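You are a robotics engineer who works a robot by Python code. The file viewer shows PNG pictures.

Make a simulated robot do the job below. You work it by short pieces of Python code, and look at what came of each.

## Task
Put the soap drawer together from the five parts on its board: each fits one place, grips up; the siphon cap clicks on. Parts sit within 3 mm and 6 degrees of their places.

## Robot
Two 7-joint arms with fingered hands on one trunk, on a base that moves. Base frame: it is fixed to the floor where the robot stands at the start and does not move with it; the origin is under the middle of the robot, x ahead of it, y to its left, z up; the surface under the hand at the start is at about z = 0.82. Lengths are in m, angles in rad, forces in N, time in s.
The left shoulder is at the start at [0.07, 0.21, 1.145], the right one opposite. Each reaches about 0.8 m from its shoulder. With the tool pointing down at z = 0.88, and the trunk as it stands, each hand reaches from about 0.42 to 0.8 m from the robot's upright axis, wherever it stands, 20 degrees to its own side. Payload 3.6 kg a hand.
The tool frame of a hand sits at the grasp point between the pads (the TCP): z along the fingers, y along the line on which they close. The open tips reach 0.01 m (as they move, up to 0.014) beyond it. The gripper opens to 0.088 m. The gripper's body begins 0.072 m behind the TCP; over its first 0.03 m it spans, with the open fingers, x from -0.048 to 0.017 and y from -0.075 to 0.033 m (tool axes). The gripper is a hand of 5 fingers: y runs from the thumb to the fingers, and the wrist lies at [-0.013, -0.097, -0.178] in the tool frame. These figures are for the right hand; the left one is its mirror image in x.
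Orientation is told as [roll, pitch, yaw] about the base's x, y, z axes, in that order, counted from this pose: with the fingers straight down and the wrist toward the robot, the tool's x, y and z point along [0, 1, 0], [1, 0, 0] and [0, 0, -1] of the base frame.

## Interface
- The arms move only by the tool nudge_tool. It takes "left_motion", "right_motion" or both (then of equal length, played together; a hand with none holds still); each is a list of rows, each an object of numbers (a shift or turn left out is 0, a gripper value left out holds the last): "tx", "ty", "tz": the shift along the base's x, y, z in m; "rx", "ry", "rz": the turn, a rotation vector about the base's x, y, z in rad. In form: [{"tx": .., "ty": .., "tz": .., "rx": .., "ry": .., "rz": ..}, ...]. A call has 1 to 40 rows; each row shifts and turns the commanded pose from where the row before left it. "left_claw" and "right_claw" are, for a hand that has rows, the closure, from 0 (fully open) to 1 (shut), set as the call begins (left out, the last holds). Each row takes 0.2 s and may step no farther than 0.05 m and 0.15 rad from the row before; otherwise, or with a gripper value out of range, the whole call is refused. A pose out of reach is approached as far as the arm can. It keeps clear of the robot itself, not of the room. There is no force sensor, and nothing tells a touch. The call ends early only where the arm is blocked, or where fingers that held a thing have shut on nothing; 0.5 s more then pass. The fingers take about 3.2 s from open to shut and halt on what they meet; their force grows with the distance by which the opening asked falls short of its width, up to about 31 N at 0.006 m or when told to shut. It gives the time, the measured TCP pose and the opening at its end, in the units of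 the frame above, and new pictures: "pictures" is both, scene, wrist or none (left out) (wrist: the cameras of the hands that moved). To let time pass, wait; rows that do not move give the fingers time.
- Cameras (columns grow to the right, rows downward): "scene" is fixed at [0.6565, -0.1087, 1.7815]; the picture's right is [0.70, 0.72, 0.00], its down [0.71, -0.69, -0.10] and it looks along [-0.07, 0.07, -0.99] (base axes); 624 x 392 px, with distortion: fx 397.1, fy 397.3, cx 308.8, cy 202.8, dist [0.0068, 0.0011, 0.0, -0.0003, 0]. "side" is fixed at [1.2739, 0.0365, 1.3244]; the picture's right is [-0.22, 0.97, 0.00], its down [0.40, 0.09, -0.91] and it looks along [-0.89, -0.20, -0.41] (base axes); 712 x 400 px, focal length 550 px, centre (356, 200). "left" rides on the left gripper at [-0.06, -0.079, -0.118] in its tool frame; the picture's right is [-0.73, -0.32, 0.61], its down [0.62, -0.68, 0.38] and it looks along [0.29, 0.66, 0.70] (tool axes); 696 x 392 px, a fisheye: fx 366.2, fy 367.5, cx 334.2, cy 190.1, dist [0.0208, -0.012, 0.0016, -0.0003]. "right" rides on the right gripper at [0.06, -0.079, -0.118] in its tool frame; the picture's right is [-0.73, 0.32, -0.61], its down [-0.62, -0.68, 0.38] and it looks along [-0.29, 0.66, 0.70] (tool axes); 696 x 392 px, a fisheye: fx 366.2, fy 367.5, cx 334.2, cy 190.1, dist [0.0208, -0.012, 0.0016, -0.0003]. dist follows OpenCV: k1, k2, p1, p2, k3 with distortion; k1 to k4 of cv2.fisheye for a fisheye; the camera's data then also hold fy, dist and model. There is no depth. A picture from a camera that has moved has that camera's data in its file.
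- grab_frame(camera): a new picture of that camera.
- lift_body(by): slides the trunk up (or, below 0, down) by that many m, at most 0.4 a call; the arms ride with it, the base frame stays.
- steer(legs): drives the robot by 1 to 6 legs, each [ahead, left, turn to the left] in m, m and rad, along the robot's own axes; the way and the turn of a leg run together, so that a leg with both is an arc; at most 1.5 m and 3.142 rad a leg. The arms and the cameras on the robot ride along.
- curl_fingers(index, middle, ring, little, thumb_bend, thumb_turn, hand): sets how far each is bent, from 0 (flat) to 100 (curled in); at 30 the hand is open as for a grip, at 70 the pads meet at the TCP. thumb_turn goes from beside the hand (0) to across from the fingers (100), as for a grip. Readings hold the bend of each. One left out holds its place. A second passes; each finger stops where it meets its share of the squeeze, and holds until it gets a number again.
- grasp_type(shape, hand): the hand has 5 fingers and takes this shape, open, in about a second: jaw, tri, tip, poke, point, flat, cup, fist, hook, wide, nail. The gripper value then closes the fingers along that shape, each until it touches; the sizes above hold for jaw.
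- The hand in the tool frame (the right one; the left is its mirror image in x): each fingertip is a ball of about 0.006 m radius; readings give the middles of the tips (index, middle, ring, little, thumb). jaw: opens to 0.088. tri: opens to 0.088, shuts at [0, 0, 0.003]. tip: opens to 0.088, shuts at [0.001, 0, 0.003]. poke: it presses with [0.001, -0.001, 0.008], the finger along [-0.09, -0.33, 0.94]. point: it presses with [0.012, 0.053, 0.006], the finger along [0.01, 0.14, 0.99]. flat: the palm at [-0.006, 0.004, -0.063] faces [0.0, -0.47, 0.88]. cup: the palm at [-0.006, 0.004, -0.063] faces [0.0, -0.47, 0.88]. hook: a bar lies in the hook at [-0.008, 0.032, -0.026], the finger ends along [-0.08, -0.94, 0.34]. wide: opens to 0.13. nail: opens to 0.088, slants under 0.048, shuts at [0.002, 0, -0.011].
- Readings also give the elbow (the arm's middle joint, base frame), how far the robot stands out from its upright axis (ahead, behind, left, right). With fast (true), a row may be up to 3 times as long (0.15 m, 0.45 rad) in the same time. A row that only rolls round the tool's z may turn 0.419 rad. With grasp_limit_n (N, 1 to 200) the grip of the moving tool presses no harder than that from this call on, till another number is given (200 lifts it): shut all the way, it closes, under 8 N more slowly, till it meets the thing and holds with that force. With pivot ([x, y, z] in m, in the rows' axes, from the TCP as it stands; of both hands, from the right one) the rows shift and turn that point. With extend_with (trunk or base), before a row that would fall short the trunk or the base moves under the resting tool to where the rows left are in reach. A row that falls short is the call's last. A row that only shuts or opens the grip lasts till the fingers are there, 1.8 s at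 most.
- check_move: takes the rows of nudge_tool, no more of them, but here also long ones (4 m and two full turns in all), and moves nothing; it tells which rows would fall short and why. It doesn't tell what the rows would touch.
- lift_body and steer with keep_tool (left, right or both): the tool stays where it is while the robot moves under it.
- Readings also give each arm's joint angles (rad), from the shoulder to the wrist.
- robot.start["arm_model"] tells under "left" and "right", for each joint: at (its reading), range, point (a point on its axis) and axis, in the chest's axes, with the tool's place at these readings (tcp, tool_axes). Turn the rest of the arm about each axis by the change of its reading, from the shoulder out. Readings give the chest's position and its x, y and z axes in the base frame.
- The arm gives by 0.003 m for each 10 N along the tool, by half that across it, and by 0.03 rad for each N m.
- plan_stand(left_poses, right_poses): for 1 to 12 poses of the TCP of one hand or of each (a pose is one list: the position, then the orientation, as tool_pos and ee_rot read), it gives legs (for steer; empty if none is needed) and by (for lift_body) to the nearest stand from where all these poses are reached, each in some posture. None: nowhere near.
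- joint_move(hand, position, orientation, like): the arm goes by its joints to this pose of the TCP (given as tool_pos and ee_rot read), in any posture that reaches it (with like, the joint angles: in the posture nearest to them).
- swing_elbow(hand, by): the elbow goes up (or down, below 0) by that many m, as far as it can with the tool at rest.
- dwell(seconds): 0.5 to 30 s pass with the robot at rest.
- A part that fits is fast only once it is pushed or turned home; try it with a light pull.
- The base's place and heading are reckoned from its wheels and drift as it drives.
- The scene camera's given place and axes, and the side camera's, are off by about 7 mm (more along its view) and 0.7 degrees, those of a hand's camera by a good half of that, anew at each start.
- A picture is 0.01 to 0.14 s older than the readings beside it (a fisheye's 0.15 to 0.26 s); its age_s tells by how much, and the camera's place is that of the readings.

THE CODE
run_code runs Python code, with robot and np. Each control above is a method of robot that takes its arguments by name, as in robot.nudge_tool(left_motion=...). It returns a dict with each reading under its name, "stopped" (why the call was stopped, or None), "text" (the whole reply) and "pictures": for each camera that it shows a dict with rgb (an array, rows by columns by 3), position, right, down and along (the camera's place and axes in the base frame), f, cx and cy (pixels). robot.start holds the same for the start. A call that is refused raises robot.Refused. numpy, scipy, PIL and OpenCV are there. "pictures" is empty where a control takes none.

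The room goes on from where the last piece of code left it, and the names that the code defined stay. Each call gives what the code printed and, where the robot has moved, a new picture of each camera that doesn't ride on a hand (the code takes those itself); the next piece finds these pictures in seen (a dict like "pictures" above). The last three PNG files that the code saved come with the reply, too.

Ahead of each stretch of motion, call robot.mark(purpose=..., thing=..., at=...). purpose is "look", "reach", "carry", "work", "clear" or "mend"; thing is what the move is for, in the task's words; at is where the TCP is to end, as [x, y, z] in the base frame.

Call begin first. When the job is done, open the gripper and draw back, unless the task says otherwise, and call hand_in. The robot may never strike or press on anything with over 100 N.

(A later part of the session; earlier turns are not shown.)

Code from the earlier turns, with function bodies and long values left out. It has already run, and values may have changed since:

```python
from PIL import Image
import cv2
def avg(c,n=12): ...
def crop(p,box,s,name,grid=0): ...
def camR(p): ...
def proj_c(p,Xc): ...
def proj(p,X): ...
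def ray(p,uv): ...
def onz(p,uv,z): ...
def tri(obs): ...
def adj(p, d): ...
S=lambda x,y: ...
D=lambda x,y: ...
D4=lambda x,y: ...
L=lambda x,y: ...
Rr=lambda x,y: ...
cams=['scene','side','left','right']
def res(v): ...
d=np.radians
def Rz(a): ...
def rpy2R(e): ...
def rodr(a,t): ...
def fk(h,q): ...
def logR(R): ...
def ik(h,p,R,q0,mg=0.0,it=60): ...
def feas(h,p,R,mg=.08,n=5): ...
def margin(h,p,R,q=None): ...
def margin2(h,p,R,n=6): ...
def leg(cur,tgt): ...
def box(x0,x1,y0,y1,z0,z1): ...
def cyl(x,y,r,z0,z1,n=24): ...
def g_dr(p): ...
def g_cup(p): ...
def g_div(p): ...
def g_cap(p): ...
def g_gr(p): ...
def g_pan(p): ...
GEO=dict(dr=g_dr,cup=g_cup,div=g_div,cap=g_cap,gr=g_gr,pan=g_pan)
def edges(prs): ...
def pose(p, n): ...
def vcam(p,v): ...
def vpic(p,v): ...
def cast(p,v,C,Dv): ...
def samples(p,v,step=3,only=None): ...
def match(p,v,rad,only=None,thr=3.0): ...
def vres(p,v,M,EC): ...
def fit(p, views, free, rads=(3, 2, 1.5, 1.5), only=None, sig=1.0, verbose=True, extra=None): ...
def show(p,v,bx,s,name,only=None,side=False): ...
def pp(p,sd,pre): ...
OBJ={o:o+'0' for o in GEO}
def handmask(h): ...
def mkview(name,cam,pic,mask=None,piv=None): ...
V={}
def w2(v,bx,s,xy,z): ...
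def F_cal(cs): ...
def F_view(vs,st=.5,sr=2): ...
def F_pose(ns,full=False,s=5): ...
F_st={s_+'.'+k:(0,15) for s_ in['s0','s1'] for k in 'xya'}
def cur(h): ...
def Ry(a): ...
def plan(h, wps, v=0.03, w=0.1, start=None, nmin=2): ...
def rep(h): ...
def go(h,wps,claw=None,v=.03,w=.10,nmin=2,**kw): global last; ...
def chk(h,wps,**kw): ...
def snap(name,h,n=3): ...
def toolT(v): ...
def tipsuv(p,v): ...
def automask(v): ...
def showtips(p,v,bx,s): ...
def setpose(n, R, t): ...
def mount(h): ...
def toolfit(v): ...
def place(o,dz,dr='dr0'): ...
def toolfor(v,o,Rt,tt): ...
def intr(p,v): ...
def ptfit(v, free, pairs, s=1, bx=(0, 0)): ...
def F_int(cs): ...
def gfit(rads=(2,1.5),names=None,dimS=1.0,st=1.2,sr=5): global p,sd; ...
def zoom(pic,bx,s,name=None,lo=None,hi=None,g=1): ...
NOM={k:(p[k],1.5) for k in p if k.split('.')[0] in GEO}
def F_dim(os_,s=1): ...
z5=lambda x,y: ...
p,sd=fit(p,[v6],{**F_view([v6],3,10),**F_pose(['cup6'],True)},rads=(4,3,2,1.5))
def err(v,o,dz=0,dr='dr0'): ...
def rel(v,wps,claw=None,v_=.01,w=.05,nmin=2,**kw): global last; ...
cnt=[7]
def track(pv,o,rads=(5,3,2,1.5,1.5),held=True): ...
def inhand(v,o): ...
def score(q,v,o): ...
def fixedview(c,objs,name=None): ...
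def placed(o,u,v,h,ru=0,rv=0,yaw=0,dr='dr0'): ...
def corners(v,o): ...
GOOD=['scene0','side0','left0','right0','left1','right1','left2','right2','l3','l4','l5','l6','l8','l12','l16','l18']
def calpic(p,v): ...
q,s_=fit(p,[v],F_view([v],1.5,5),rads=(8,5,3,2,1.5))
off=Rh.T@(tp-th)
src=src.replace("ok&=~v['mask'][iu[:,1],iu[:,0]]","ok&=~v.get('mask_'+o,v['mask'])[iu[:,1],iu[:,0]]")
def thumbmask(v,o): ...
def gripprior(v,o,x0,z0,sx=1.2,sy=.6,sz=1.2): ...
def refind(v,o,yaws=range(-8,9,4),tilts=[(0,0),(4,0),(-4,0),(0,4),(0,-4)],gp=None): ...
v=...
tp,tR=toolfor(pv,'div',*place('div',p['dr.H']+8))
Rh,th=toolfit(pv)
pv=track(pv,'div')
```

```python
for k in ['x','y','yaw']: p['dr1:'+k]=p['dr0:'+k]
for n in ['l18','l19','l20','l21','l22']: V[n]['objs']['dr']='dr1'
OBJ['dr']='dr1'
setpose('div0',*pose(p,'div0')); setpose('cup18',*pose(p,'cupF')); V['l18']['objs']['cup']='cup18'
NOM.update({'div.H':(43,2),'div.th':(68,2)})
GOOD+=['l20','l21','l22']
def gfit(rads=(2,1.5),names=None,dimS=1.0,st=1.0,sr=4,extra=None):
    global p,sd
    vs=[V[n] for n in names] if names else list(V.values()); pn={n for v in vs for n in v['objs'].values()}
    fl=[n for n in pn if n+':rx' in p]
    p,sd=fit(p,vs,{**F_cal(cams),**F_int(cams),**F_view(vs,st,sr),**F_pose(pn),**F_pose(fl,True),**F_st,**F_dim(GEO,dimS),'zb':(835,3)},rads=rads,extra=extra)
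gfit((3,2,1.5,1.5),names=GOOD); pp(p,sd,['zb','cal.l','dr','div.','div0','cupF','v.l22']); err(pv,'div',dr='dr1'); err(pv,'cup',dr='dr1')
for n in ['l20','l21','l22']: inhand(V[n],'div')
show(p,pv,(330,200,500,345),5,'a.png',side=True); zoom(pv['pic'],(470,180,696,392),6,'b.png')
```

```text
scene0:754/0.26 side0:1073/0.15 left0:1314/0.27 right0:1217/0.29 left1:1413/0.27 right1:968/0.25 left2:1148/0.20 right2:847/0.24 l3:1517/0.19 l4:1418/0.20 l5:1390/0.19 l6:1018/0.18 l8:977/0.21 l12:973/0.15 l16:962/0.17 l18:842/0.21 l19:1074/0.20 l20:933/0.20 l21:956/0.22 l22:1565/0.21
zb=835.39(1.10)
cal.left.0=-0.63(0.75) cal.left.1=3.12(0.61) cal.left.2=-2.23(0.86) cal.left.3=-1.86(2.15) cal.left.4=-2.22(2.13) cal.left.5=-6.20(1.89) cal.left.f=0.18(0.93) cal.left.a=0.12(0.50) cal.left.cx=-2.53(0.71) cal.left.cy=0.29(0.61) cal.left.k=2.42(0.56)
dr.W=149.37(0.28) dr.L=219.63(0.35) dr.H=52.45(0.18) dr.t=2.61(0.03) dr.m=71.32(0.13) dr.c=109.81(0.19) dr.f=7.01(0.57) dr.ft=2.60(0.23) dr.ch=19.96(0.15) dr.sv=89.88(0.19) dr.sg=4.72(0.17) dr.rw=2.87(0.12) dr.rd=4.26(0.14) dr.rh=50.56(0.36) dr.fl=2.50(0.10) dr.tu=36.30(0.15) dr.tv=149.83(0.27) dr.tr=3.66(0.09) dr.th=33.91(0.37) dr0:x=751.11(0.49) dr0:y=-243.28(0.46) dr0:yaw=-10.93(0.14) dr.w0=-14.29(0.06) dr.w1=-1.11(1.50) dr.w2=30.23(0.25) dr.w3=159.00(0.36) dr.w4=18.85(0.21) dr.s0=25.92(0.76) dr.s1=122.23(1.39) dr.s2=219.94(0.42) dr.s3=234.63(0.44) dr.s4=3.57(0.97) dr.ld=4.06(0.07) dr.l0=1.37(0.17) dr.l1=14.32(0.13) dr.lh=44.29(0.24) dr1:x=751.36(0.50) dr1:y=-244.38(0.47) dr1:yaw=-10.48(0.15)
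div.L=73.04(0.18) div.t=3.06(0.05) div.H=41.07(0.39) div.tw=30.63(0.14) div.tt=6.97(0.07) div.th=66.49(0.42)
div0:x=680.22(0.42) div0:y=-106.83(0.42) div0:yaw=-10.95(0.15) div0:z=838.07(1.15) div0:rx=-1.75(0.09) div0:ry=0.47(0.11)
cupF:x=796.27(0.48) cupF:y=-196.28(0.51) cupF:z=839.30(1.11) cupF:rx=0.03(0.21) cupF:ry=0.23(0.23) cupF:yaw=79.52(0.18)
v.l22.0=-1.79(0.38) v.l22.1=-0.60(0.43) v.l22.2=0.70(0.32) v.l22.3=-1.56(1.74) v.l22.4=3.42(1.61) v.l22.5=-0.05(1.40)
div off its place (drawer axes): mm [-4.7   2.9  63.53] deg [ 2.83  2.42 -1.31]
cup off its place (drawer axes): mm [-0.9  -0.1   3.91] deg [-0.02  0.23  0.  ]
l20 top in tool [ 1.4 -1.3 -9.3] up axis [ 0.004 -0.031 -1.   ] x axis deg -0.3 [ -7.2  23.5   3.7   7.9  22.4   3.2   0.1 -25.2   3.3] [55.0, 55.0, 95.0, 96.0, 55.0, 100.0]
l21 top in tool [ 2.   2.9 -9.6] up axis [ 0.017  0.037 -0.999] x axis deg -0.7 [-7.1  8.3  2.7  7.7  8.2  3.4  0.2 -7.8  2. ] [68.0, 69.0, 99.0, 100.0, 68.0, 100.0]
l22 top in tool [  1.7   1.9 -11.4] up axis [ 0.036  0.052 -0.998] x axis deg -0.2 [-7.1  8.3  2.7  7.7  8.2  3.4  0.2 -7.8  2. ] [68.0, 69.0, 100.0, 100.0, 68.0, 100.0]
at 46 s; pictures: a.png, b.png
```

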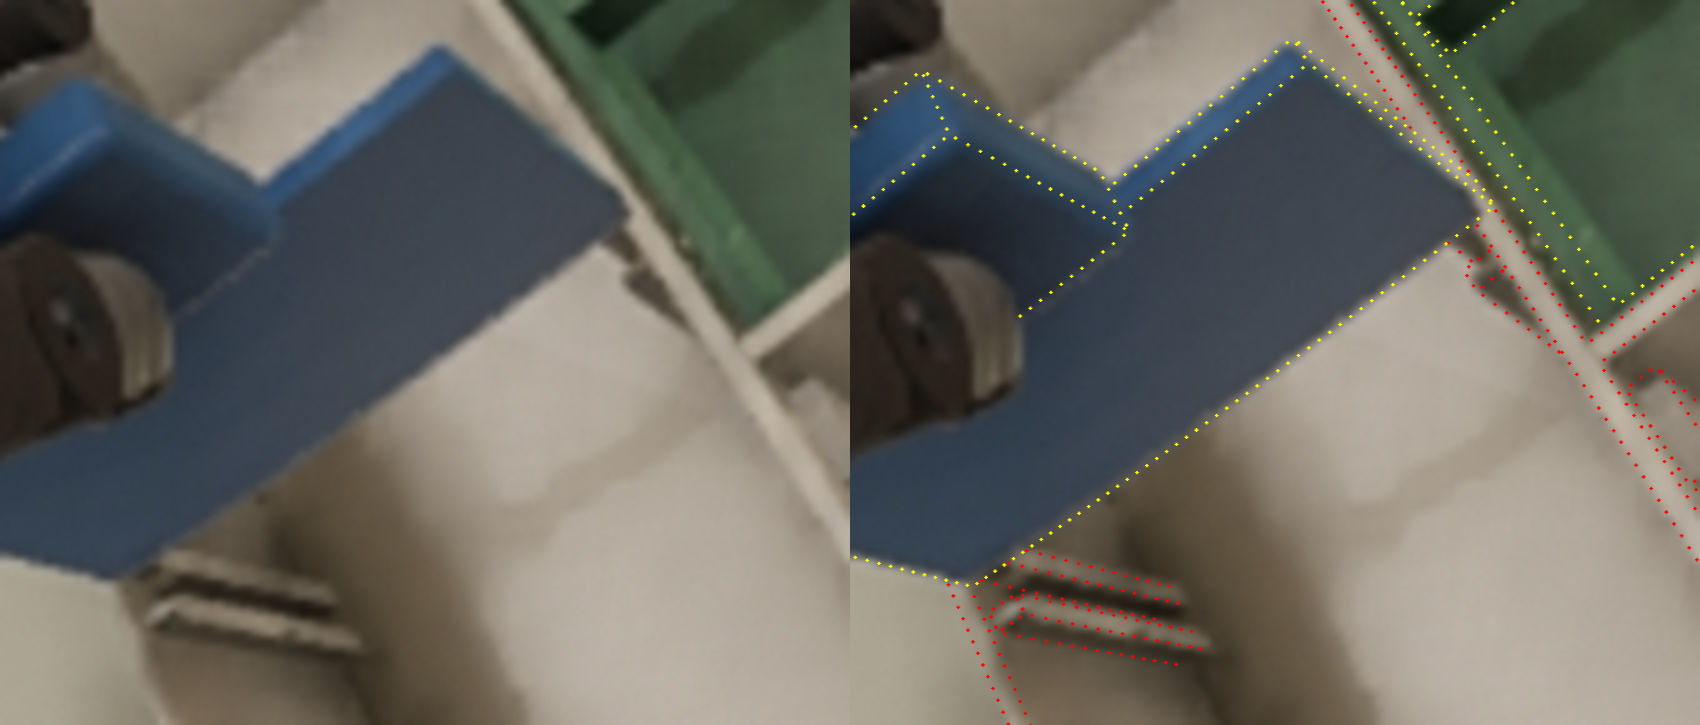

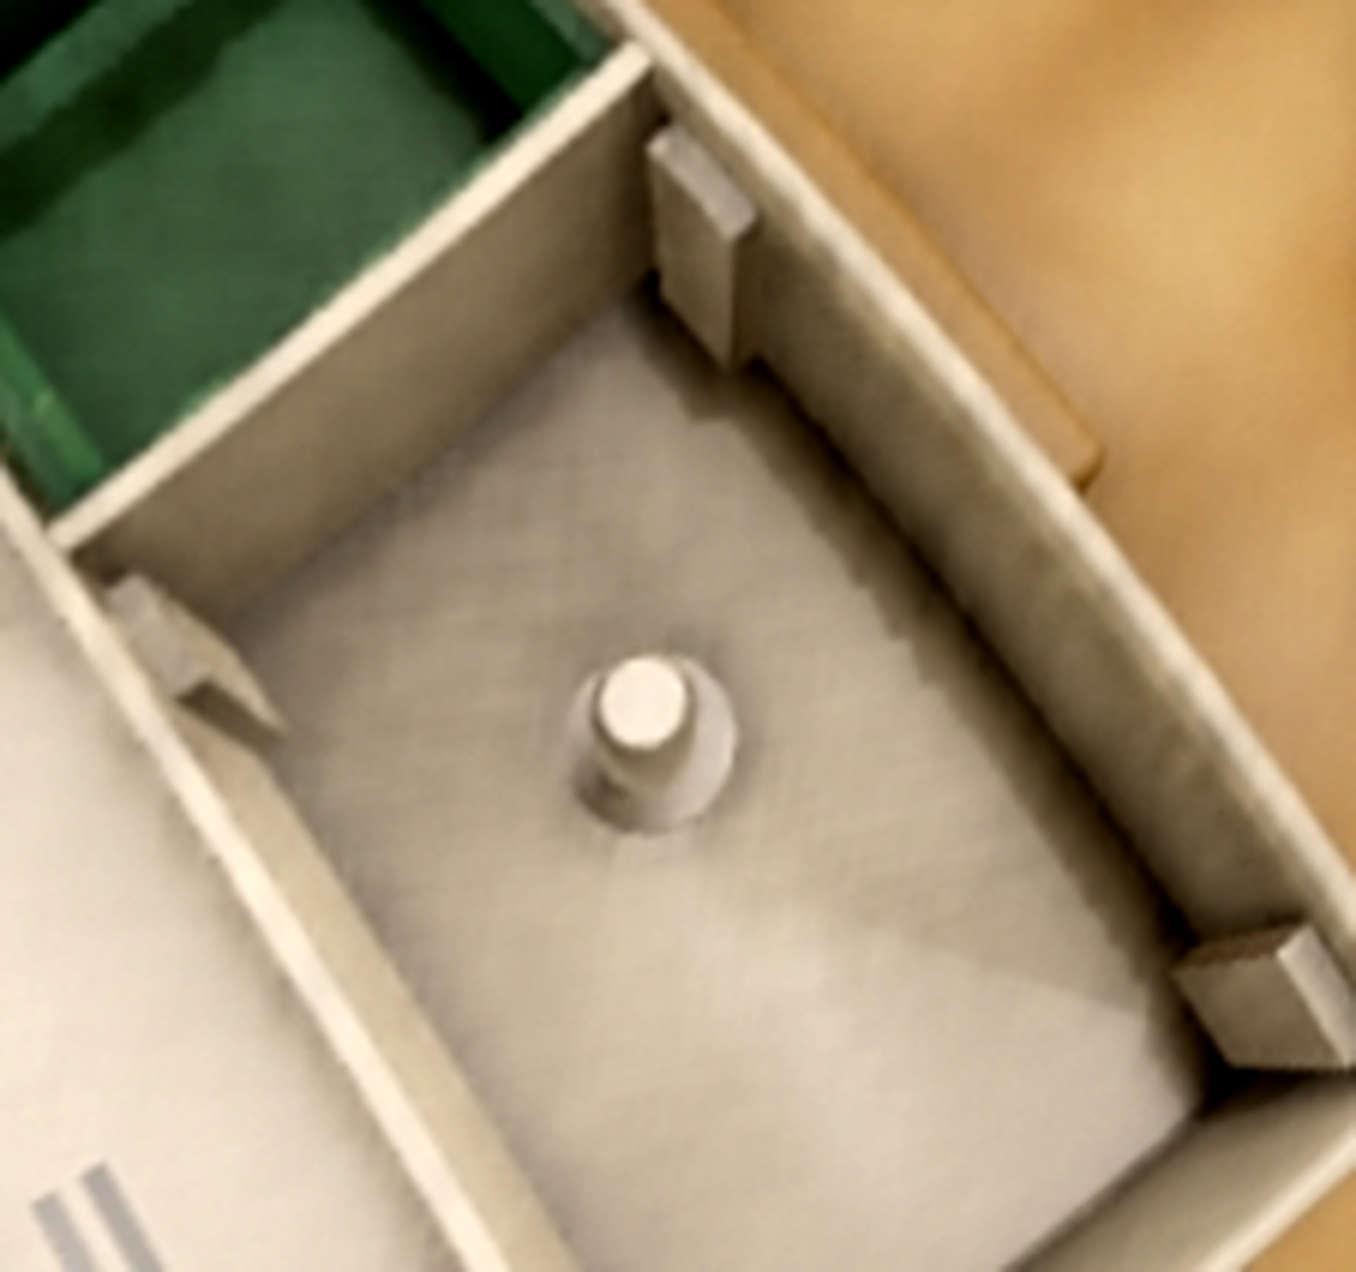

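```python
src=src.replace("        if o=='dr':\n            Xl=","""        if o in('div','cap'):
            pol=np.where(sil,np.where(t1>t2,1.,-1.)*sgn,pol); Xl=(Xw-t)@R
            ok&=(sil&(o1!=o2))|(~sil&(a1|a2)&((Xl[:,2]<50)|(o=='cap')))
            if o=='div' and 'mask_div' in v: pol[Xl[:,2]>50]=0
        if o=='dr':\n            Xl=""")
exec(src)
for k in ['rx','ry','z']: p.pop('div0:'+k,None)
p['div0:z']=p['zb']+1; p['div0:rx']=-1.; p['div0:ry']=0.; p['div.H']=42.5; p['div.th']=68.
sv_=fixedview('scene',pv['objs'],'sc22'); g=sv_['pic']['rgb'].astype(int)
m=np.zeros(g.shape[:2],np.uint8); cv2.fillPoly(m,[np.array([(348,346),(362,339),(385,336),(388,300),(402,292),(425,318),(470,322),(624,392),(355,392)])],1); sv_['mask']=m>0; V['sc22']=sv_
exs=[gripprior(V[n],'div',1.4,-9.5,1,.4,1.2) for n in ['l21','l22']]
gfit((3,2,1.5,1.5),names=GOOD+['sc22'],extra=lambda q:np.r_[exs[0](q),exs[1](q),(q['div0:z']-q['zb'])/1.,q['div0:ry']/.2]); pp(p,sd,['zb','dr.s','dr.r','div.','div0','dr1']); err(pv,'div',dr='dr1')
for n in ['l20','l21','l22']: inhand(V[n],'div')
def showim(v,bx,s,only=None):
    show(p,v,bx,s,'t.jpg',only=only); return np.hstack([zoom(v['pic'],bx,s),np.array(Image.open('t.jpg'))])
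def around(v,n,X_,r=20):
    R,t=pose(p,v['objs'][n]); u=proj(vpic(p,v),(R@np.array(X_,float)+t)/1000); Hh,Ww=v['pic']['rgb'].shape[:2]; x,y=int(np.clip(u[0],r,Ww-r)),int(np.clip(u[1],r,Hh-r)); return (x-r,y-r,x+r,y+r)
ims=[showim(V[n],around(V[n],'dr',[u_,90,51]),10) for n,u_ in [('left2',75),('left2',144),('side0',75),('l18',75),('l19',144),('l8',144)]]
Image.fromarray(np.vstack([np.hstack(ims[i:i+2]) for i in (0,2,4)])).save('a.png')
show(p,pv,(330,200,500,345),5,'b.png',side=True); show(p,sv_,(325,295,395,365),10,'c.png',side=True)
```

```text
scene0:706/0.24 side0:1026/0.15 left0:1269/0.26 right0:1177/0.28 left1:1345/0.27 right1:933/0.25 left2:1103/0.20 right2:791/0.23 l3:1464/0.18 l4:1350/0.19 l5:1316/0.17 l6:982/0.19 l8:915/0.20 l12:936/0.16 l16:913/0.17 l18:817/0.21 l19:1023/0.19 l20:887/0.18 l21:903/0.20 l22:1566/0.23 sc22:589/0.25
zb=834.14(0.77)
dr.sv=89.99(0.19) dr.sg=4.68(0.16) dr.s0=25.96(0.74) dr.s1=122.22(1.39) dr.s2=219.93(0.41) dr.s3=234.61(0.43) dr.s4=3.55(0.95)
dr.rw=2.88(0.12) dr.rd=4.30(0.14) dr.rh=50.62(0.36)
div.L=72.82(0.17) div.t=3.07(0.06) div.H=43.40(0.33) div.tw=30.59(0.17) div.tt=7.26(0.10) div.th=68.51(0.37)
div0:x=680.62(0.37) div0:y=-106.86(0.35) div0:yaw=-10.96(0.13) div0:z=834.61(0.85) div0:rx=-2.29(0.09) div0:ry=0.15(0.10)
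dr1:x=751.58(0.42) dr1:y=-243.78(0.38) dr1:yaw=-10.41(0.12)
div off its place (drawer axes): mm [-3.39  1.7  61.77] deg [ 1.55  0.89 -1.26]
l20 top in tool [ 1.3 -1.9 -7.9] up axis [-0.003 -0.039 -0.999] x axis deg -0.3 [ -7.2  23.5   3.7   7.9  22.4   3.2   0.1 -25.2   3.3] [55.0, 55.0, 95.0, 96.0, 55.0, 100.0]
l21 top in tool [  1.2   0.7 -10.4] up axis [-0.001  0.004 -1.   ] x axis deg -0.3 [-7.1  8.3  2.7  7.7  8.2  3.4  0.2 -7.8  2. ] [68.0, 69.0, 99.0, 100.0, 68.0, 100.0]
l22 top in tool [  1.2   1.  -10.4] up axis [ 0.008  0.029 -1.   ] x axis deg -0.3 [-7.1  8.3  2.7  7.7  8.2  3.4  0.2 -7.8  2. ] [68.0, 69.0, 100.0, 100.0, 68.0, 100.0]
at 46 s; pictures: a.png, b.png, c.png
```

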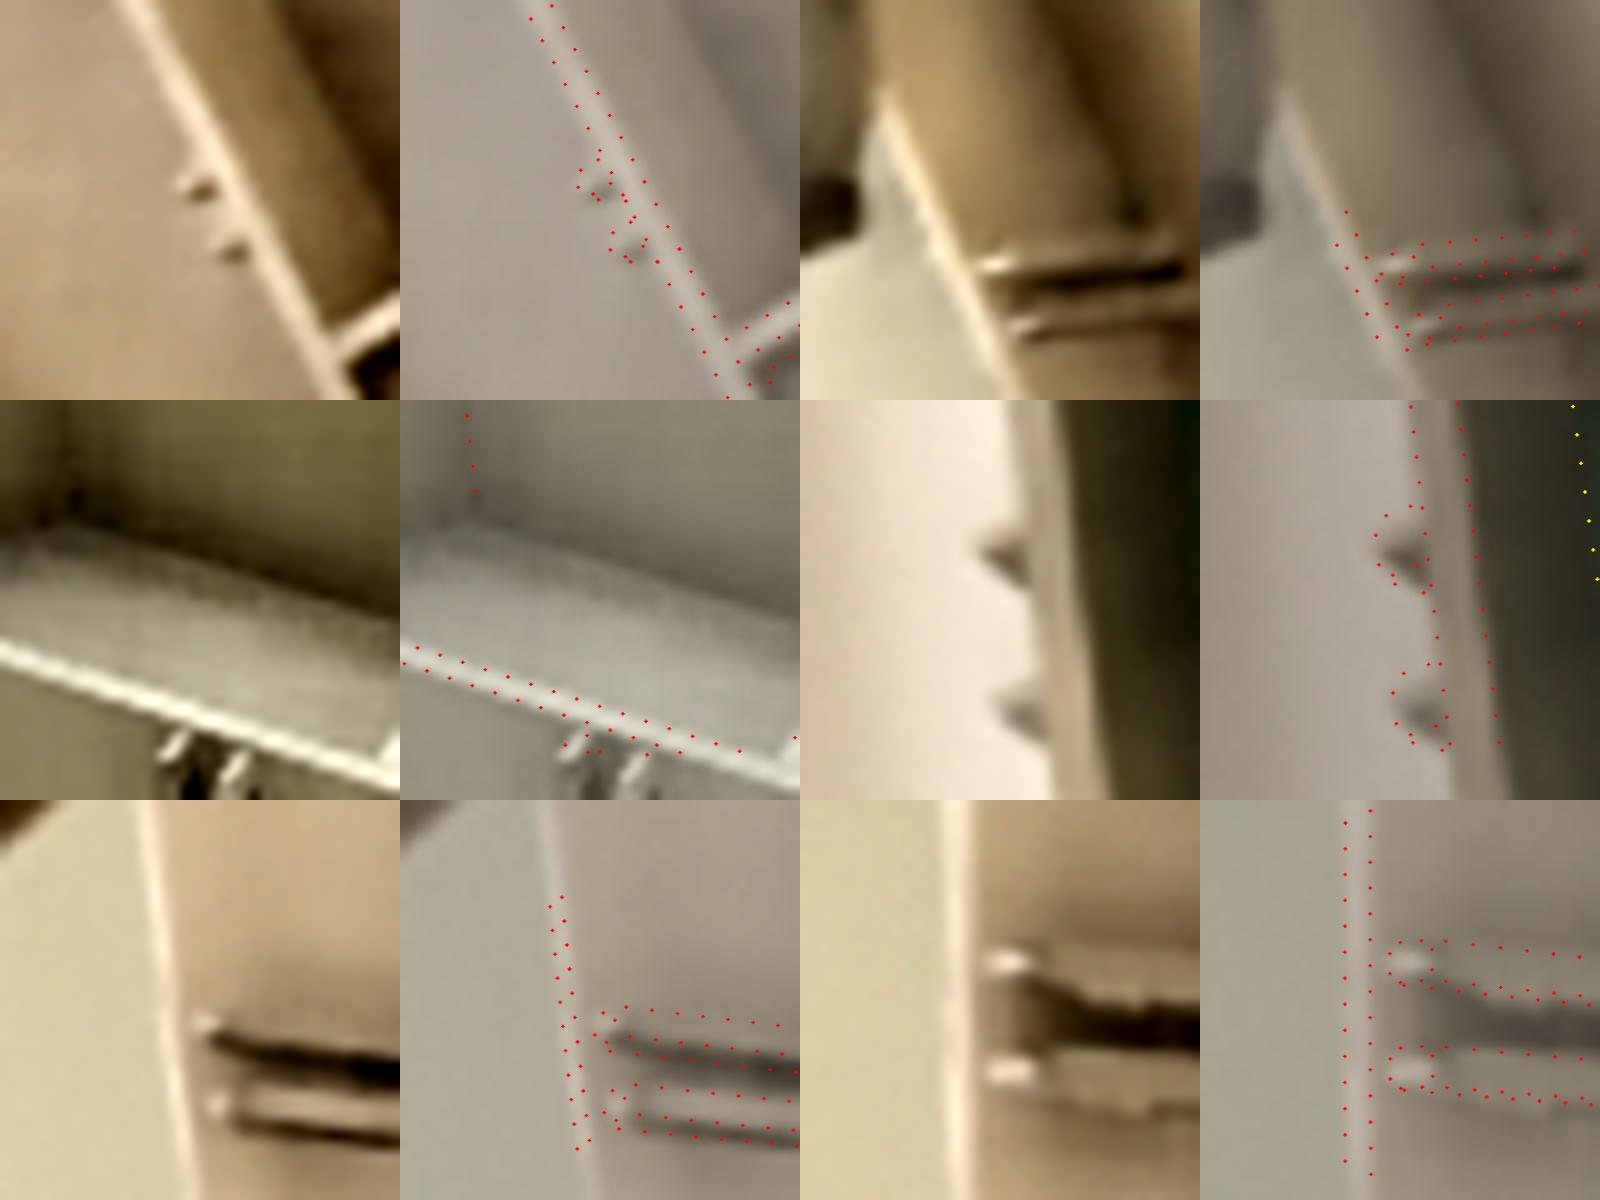

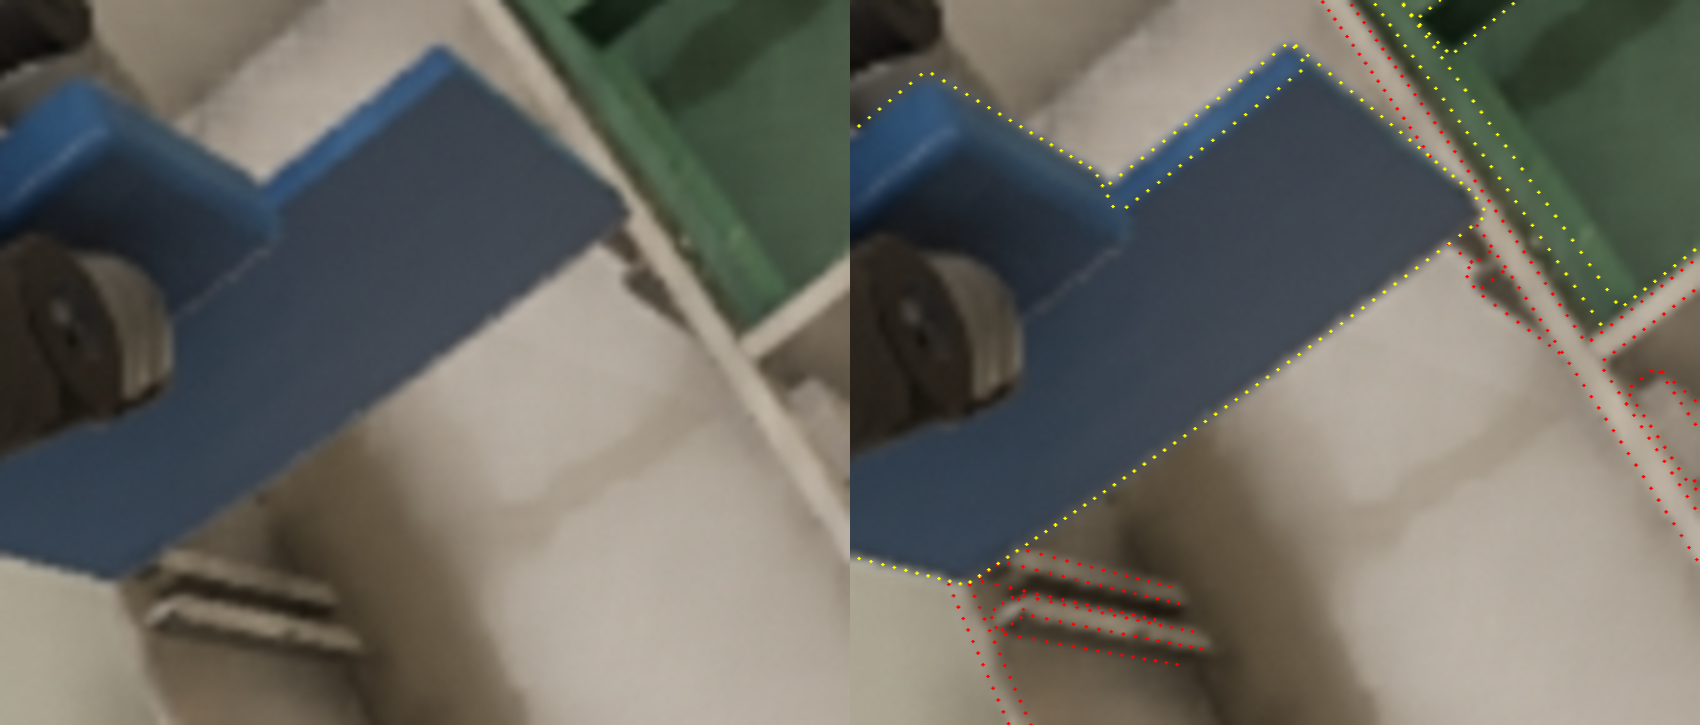

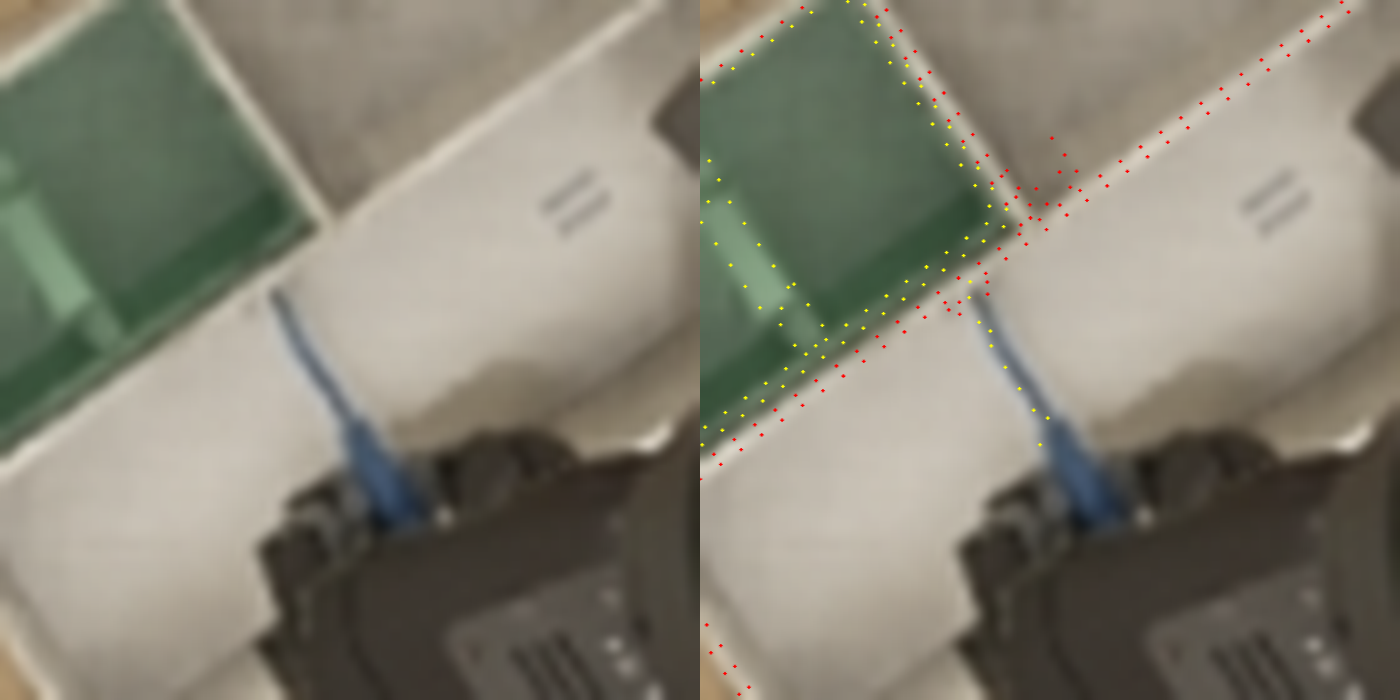

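```python
_place=place
DR=['dr1']
def place(o,dz,dr=None): return _place(o,dz,dr or DR[0])
def placed(o,u,v,h,ru=0,rv=0,yaw=0):
    R,t=place(o,h); Rd,_=pose(p,DR[0]); return cv2.Rodrigues(Rd@np.radians([ru,rv,yaw*1.]))[0]@R,t+Rd@[u,v,0]
rel(pv,[toolfor(pv,'div',*placed('div',0,0,54))],v_=.004)
pv=track(pv,'div'); thumbmask(pv,'div'); refind(pv,'div',yaws=[-3,0,3],gp=(1.2,-10.4,.6,.5,.6)); corners(pv,'div'); show(p,pv,(330,200,500,345),5,'b.png',side=True)
```

```text
t 46.6 stopped None pos [0.8769, -0.1742, 0.9458] rot [   0.69   -1.55 -101.07] open 0.004 q [1.95, 0.752, -2.112, 1.997, 0.993, -1.028, 1.456]
l23:1558/0.23
v.l23.0=0.72(0.09) v.l23.1=-0.88(0.10) v.l23.2=0.55(0.12) v.l23.3=0.10(1.00) v.l23.4=3.33(1.18) v.l23.5=1.95(0.42)
div23:x=877.13(0.24) div23:y=-176.02(0.48) div23:z=888.02(0.99) div23:rx=0.34(0.29) div23:ry=0.61(0.35) div23:yaw=-10.85(0.36)
div off its place (drawer axes): mm [ 1.5  -0.65 53.88] deg [ 0.22  0.66 -0.43]
l23:1584/0.23
score 101 sd {'x': 0.19, 'y': 0.23, 'yaw': 0.24, 'z': 0.4, 'rx': 0.22, 'ry': 0.27}
div off its place (drawer axes): mm [ 1.41 -0.63 53.92] deg [ 0.03  0.84 -0.37]
l23 top in tool [  1.3   0.9 -10.6] up axis [ 0.021  0.028 -0.999] x axis deg -0.3 [-7.1  8.3  2.7  7.7  8.2  3.4 -0.3 -7.8  2.5] [68.0, 69.0, 100.0, 100.0, 68.0, 100.0]
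[[74.7, 88.1, 54.5], [147.5, 87.6, 53.4], [147.6, 90.7, 53.4], [74.7, 91.1, 54.5]]
at 47 s; pictures: scene, side, b.png
```

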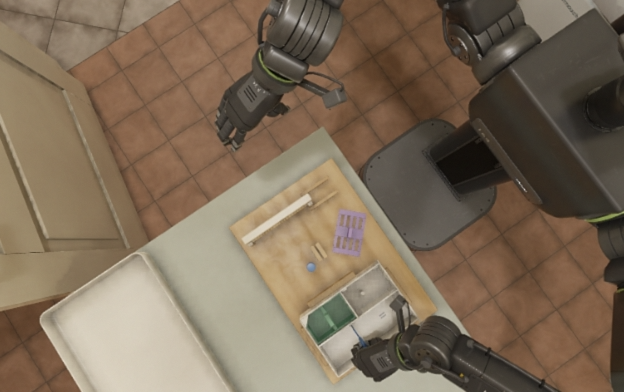

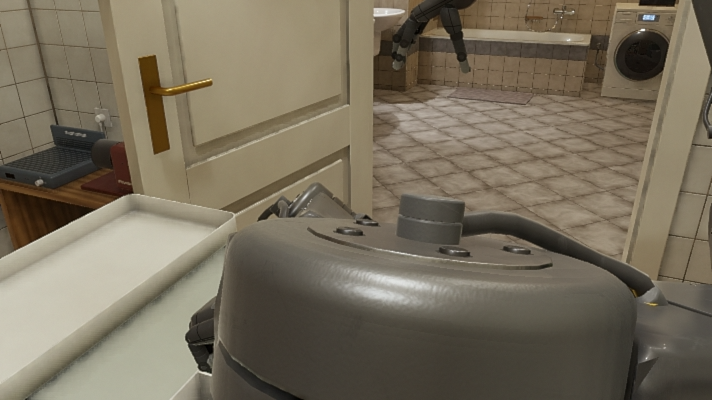

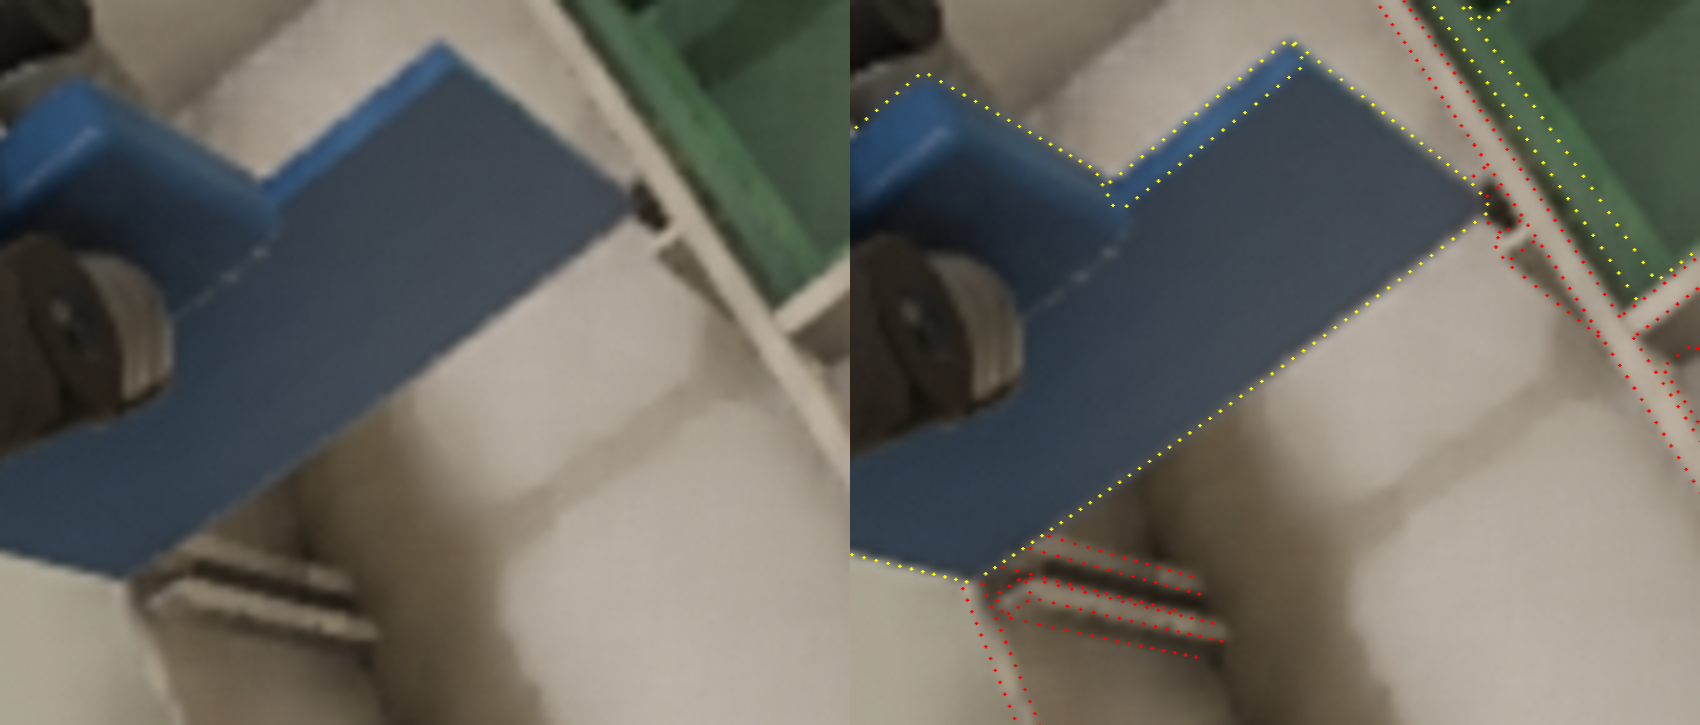

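```python
rel(pv,[toolfor(pv,'div',*placed('div',-.1,0,53.8,0,.3,0)),toolfor(pv,'div',*placed('div',-.1,0,46,0,.3,0))],v_=.0018)
pv=track(pv,'div'); thumbmask(pv,'div'); refind(pv,'div',yaws=[-3,0,3],gp=(1.2,-10.4,.8,.6,1.5)); corners(pv,'div'); show(p,pv,(330,200,500,345),5,'b.png',side=True)
```

```text
t 48.2 stopped None pos [0.8747, -0.175, 0.9381] rot [   0.97   -1.72 -100.61] open 0.004 q [1.948, 0.733, -2.138, 1.997, 0.967, -1.025, 1.496]
l24:1572/0.23
v.l24.0=0.11(0.08) v.l24.1=0.26(0.09) v.l24.2=0.69(0.12) v.l24.3=-1.70(0.96) v.l24.4=3.01(1.18) v.l24.5=1.95(0.42)
div24:x=876.39(0.37) div24:y=-174.82(0.57) div24:z=880.70(1.13) div24:rx=1.02(0.31) div24:ry=0.00(0.55) div24:yaw=-9.99(0.44)
div off its place (drawer axes): mm [ 0.56  0.39 46.56] deg [1.   0.18 0.43]
l24:1599/0.23
score 94 sd {'x': 0.23, 'y': 0.29, 'yaw': 0.28, 'z': 0.56, 'rx': 0.24, 'ry': 0.29}
div off its place (drawer axes): mm [ 0.49  0.33 46.39] deg [0.84 0.29 0.57]
l24 top in tool [  1.1   1.1 -10.6] up axis [ 0.019  0.047 -0.999] x axis deg -0.7 [-8.7  7.9  3.4  7.7  8.2  3.4 -0.3 -7.8  2.5] [68.0, 69.0, 100.0, 100.0, 68.0, 100.0]
[[73.8, 88.4, 46.5], [146.6, 89.2, 46.2], [146.6, 92.2, 46.2], [73.8, 91.5, 46.6]]
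at 48 s; pictures: scene, side, b.png
```

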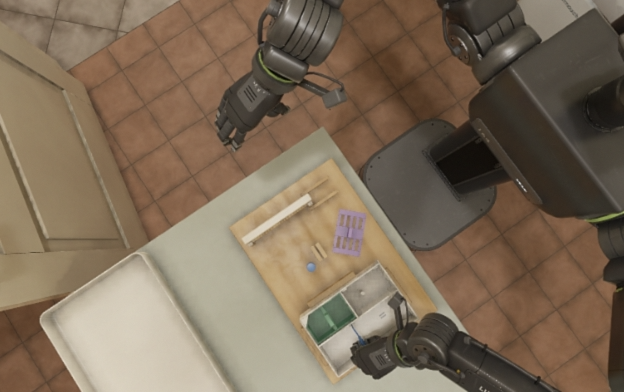

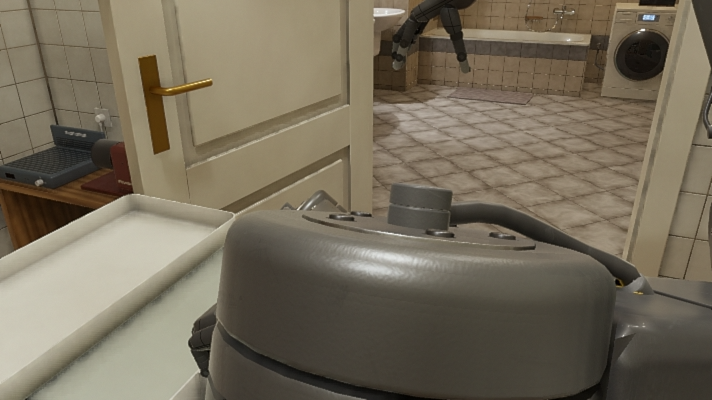

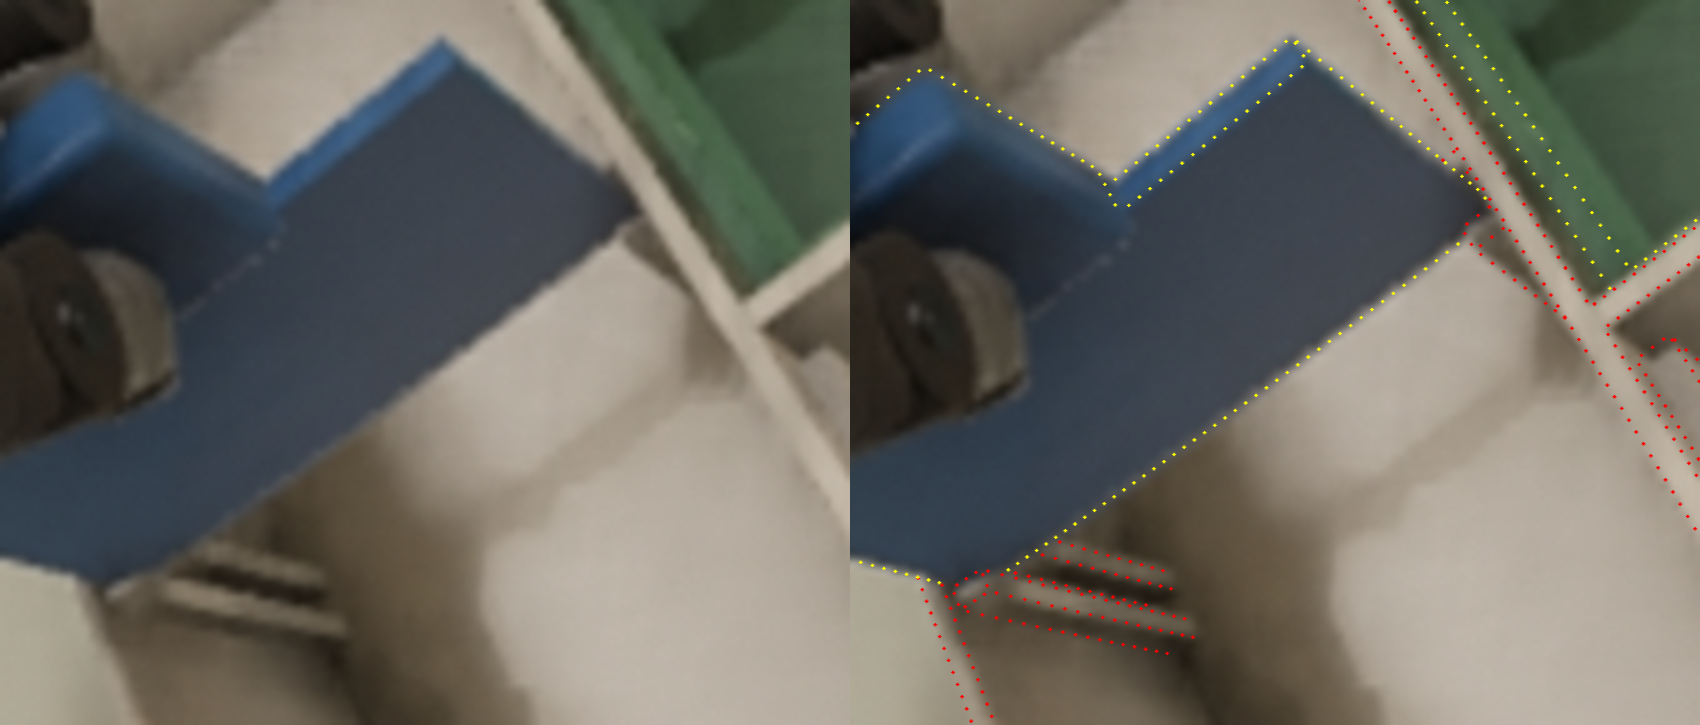

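```python
rel(pv,[toolfor(pv,'div',*placed('div',.2,0,38,.3,.1,.2)),toolfor(pv,'div',*placed('div',.2,0,2.2,.3,.1,.2))],v_=.007)
pv=track(pv,'div'); thumbmask(pv,'div'); refind(pv,'div',yaws=[-3,0,3],gp=(1.2,-10.4,.8,.6,2.5)); corners(pv,'div'); show(p,pv,(280,150,520,370),3.5,'b.png',side=True)
```

```text
t 50.0 stopped None pos [0.8749, -0.1744, 0.896] rot [   1.38   -1.95 -100.5 ] open 0.0041 q [1.84, 0.712, -2.15, 1.972, 0.836, -1.011, 1.567]
l25:1560/0.24
v.l25.0=1.26(0.03) v.l25.1=-0.09(0.06) v.l25.2=-1.76(0.11) v.l25.3=0.58(0.70) v.l25.4=0.27(1.10) v.l25.5=1.49(0.38)
div25:x=875.05(2.66) div25:y=-176.05(2.06) div25:z=838.33(3.75) div25:rx=-1.37(1.06) div25:ry=0.70(3.09) div25:yaw=-10.75(1.72)
div off its place (drawer axes): mm [-0.53 -1.05  4.19] deg [-1.47  0.44 -0.33]
l25:1584/0.24
score 61 sd {'x': 1.22, 'y': 0.48, 'yaw': 0.84, 'z': 0.7, 'rx': 0.38, 'ry': 1.24}
div off its place (drawer axes): mm [-1.4  -0.7   4.93] deg [-1.66  1.15 -0.82]
l25 top in tool [  1.2   0.1 -11.8] up axis [ 0.043  0.007 -0.999] x axis deg 0.7 [-7.1  7.7  3.1  7.7  8.2  3.4  0.1 -8.3  2.4] [68.0, 69.0, 100.0, 100.0, 68.0, 100.0]
[[71.9, 88.3, 5.7], [144.7, 87.2, 4.2], [144.7, 90.3, 4.2], [71.9, 91.4, 5.6]]
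at 50 s; pictures: scene, side, b.png
```

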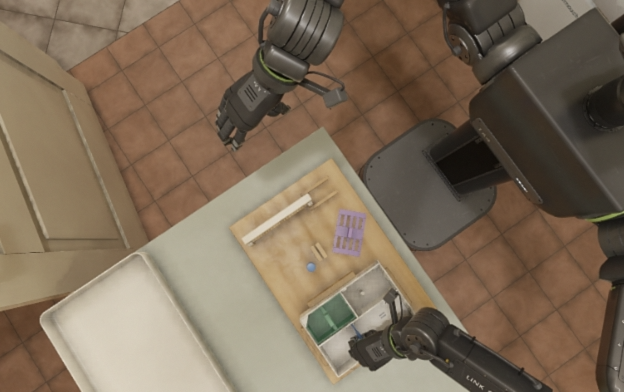

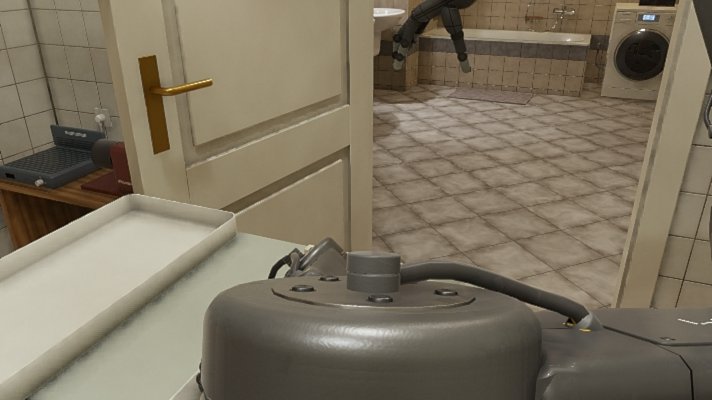

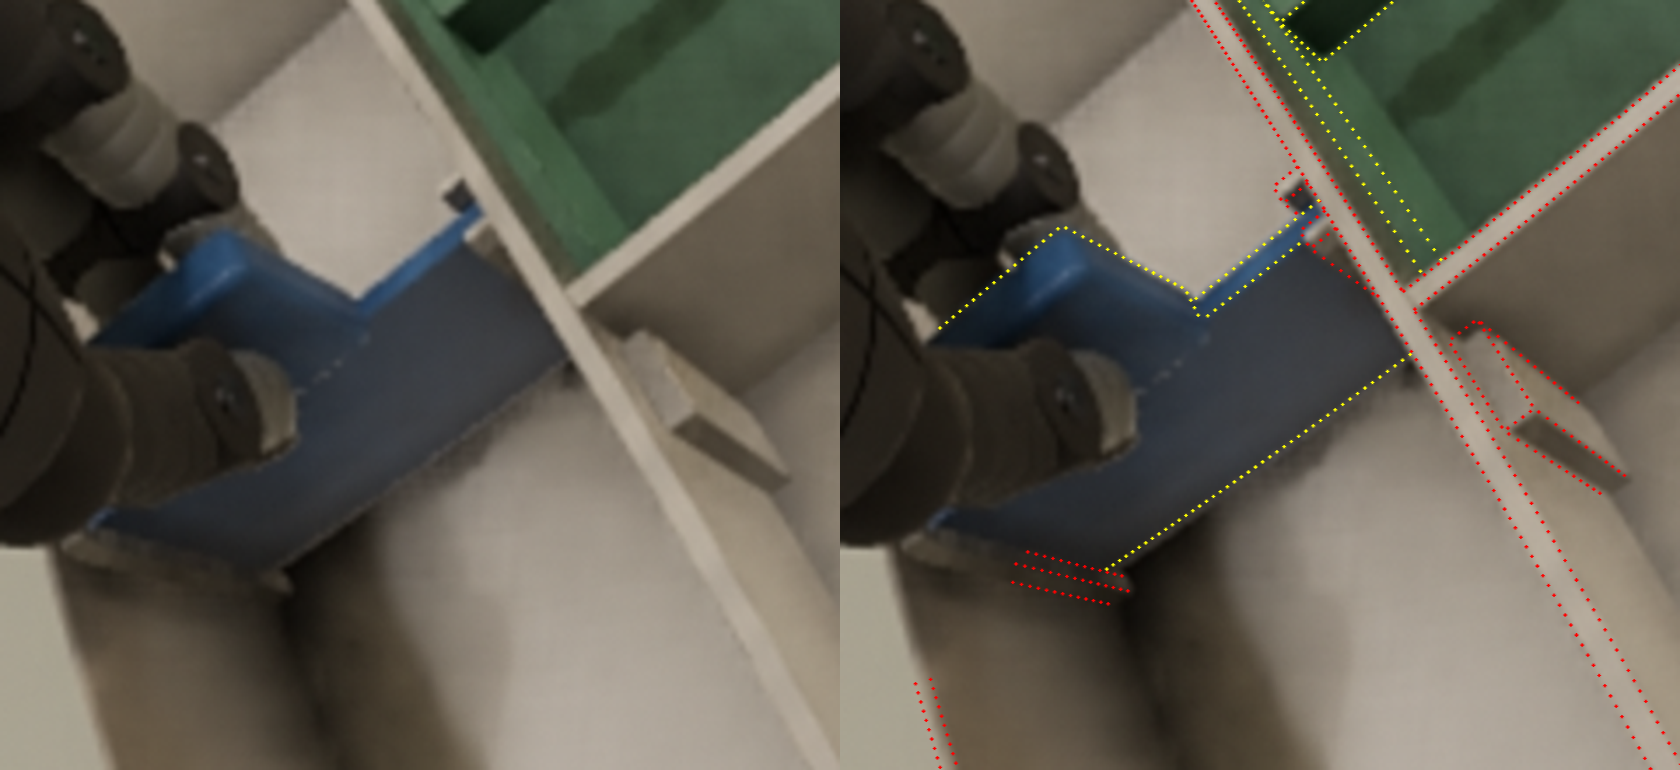

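```python
robot.mark(purpose='clear',thing='blue divider',at=[.875,-.174,.93])
last=robot.nudge_tool(left_motion=[{'tz':-.001},{},{}],left_claw=.52); rep('left')
setpose('divF',*place('div',3.5)); OBJ['div']='divF'
v=snap('l26','left'); automask(v); thumbmask(v,'div')
tp=np.array([p['cap0:x'],p['cap0:y'],p['zb']+p['cap.H']])/1000
robot.mark(purpose='reach',thing='siphon cap',at=[float(tp[0]),float(tp[1]),float(tp[2]-.006)])
c0,_=cur('left')
go('left',[(c0+[0,0,.03],None),((c0+tp)/2+[0,0,.06],Ry(-100.5)),(tp+[0.006,0,.045],None),(tp+[0,0,.022],None)],v=.025)
v=snap('l27','left'); automask(v); cnt[0]=28
q,s_=fit(p,[v,V['l26']],F_view([v,V['l26']],1.5,5),rads=(8,5,3,2,1.5)); p.update(q)
GOOD+=['sc22','l24','l26','l27']
exs=[gripprior(V[n],'div',1.3,-10,1,.4,1.2) for n in ['l21','l22','l24']]
EX=lambda q:np.concatenate([e(q) for e in exs]+[[(q['div0:z']-q['zb'])/1.,q['div0:ry']/.2]])
gfit((2,1.5,1.5),names=GOOD,extra=EX); pp(p,sd,['zb','dr.','cap','v.l27']); err(V['l26'],'div',dr='dr1'); err(v,'cup',dr='dr1')
show(p,V['l26'],(280,150,520,370),3.5,'b.png',side=True); show(p,v,(280,170,460,350),4.5,'a.png',side=True)
vv=fixedview('side',v['objs']); show(p,vv,(160,300,400,400),6,'c.png')
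```

```text
t 51.3 stopped None pos [0.8743, -0.1738, 0.8922] rot [   1.43   -2.01 -100.67] open 0.0355 q [1.831, 0.71, -2.152, 1.969, 0.827, -1.009, 1.573]
t 54.0 stopped None pos [0.6915, -0.1436, 0.893] rot [   0.11   -0.17 -100.44] open 0.0421 q [1.763, 0.166, -2.032, 1.655, 1.019, -1.129, 1.721]
l27:591/0.20 l26:1628/0.28
scene0:710/0.25 side0:1022/0.15 left0:1262/0.25 right0:1178/0.29 left1:1345/0.27 right1:933/0.24 left2:1099/0.21 right2:795/0.25 l3:1464/0.18 l4:1347/0.21 l5:1309/0.19 l6:979/0.19 l8:913/0.20 l12:938/0.16 l16:913/0.18 l18:810/0.22 l19:1018/0.19 l20:881/0.19 l21:898/0.20 l22:1562/0.21 sc22:584/0.25 l24:1597/0.22 l26:1647/0.23 l27:587/0.20
zb=833.84(0.69)
dr.W=149.68(0.25) dr.L=219.65(0.33) dr.H=52.79(0.17) dr.t=2.61(0.02) dr.m=71.32(0.11) dr.c=109.70(0.18) dr.f=6.98(0.57) dr.ft=2.60(0.23) dr.ch=19.94(0.12) dr.sv=89.87(0.17) dr.sg=4.63(0.14) dr.rw=2.90(0.11) dr.rd=4.37(0.10) dr.rh=50.44(0.32) dr.fl=2.50(0.10) dr.tu=36.29(0.09) dr.tv=149.79(0.24) dr.tr=3.74(0.05) dr.th=34.26(0.34) dr.w0=-14.05(0.05) dr.w1=-1.11(1.50) dr.w2=29.92(0.25) dr.w3=159.07(0.31) dr.w4=18.39(0.18) dr.s0=26.09(0.74) dr.s1=122.23(1.39) dr.s2=219.96(0.44) dr.s3=234.70(0.42) dr.s4=3.64(0.95) dr.ld=3.98(0.05) dr.l0=1.80(0.17) dr.l1=14.34(0.09) dr.lh=44.53(0.22)
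cap.r=9.81(0.05) cap.r2=9.72(0.03) cap.H=35.88(0.16) cap0:x=690.63(0.34) cap0:y=-143.72(0.32) cap0:yaw=0.00(0.00)
v.l27.0=0.15(0.32) v.l27.1=-1.14(0.33) v.l27.2=1.53(0.27) v.l27.3=0.70(1.81) v.l27.4=-3.71(1.40) v.l27.5=2.09(1.15)
div off its place (drawer axes): mm [-0.5  -1.02  4.44] deg [-1.79  0.42 -0.53]
cup off its place (drawer axes): mm [-0.88  0.1   4.36] deg [-0.35  0.19 -0.  ]
at 54 s; pictures: scene, side, b.png, a.png, c.png
```

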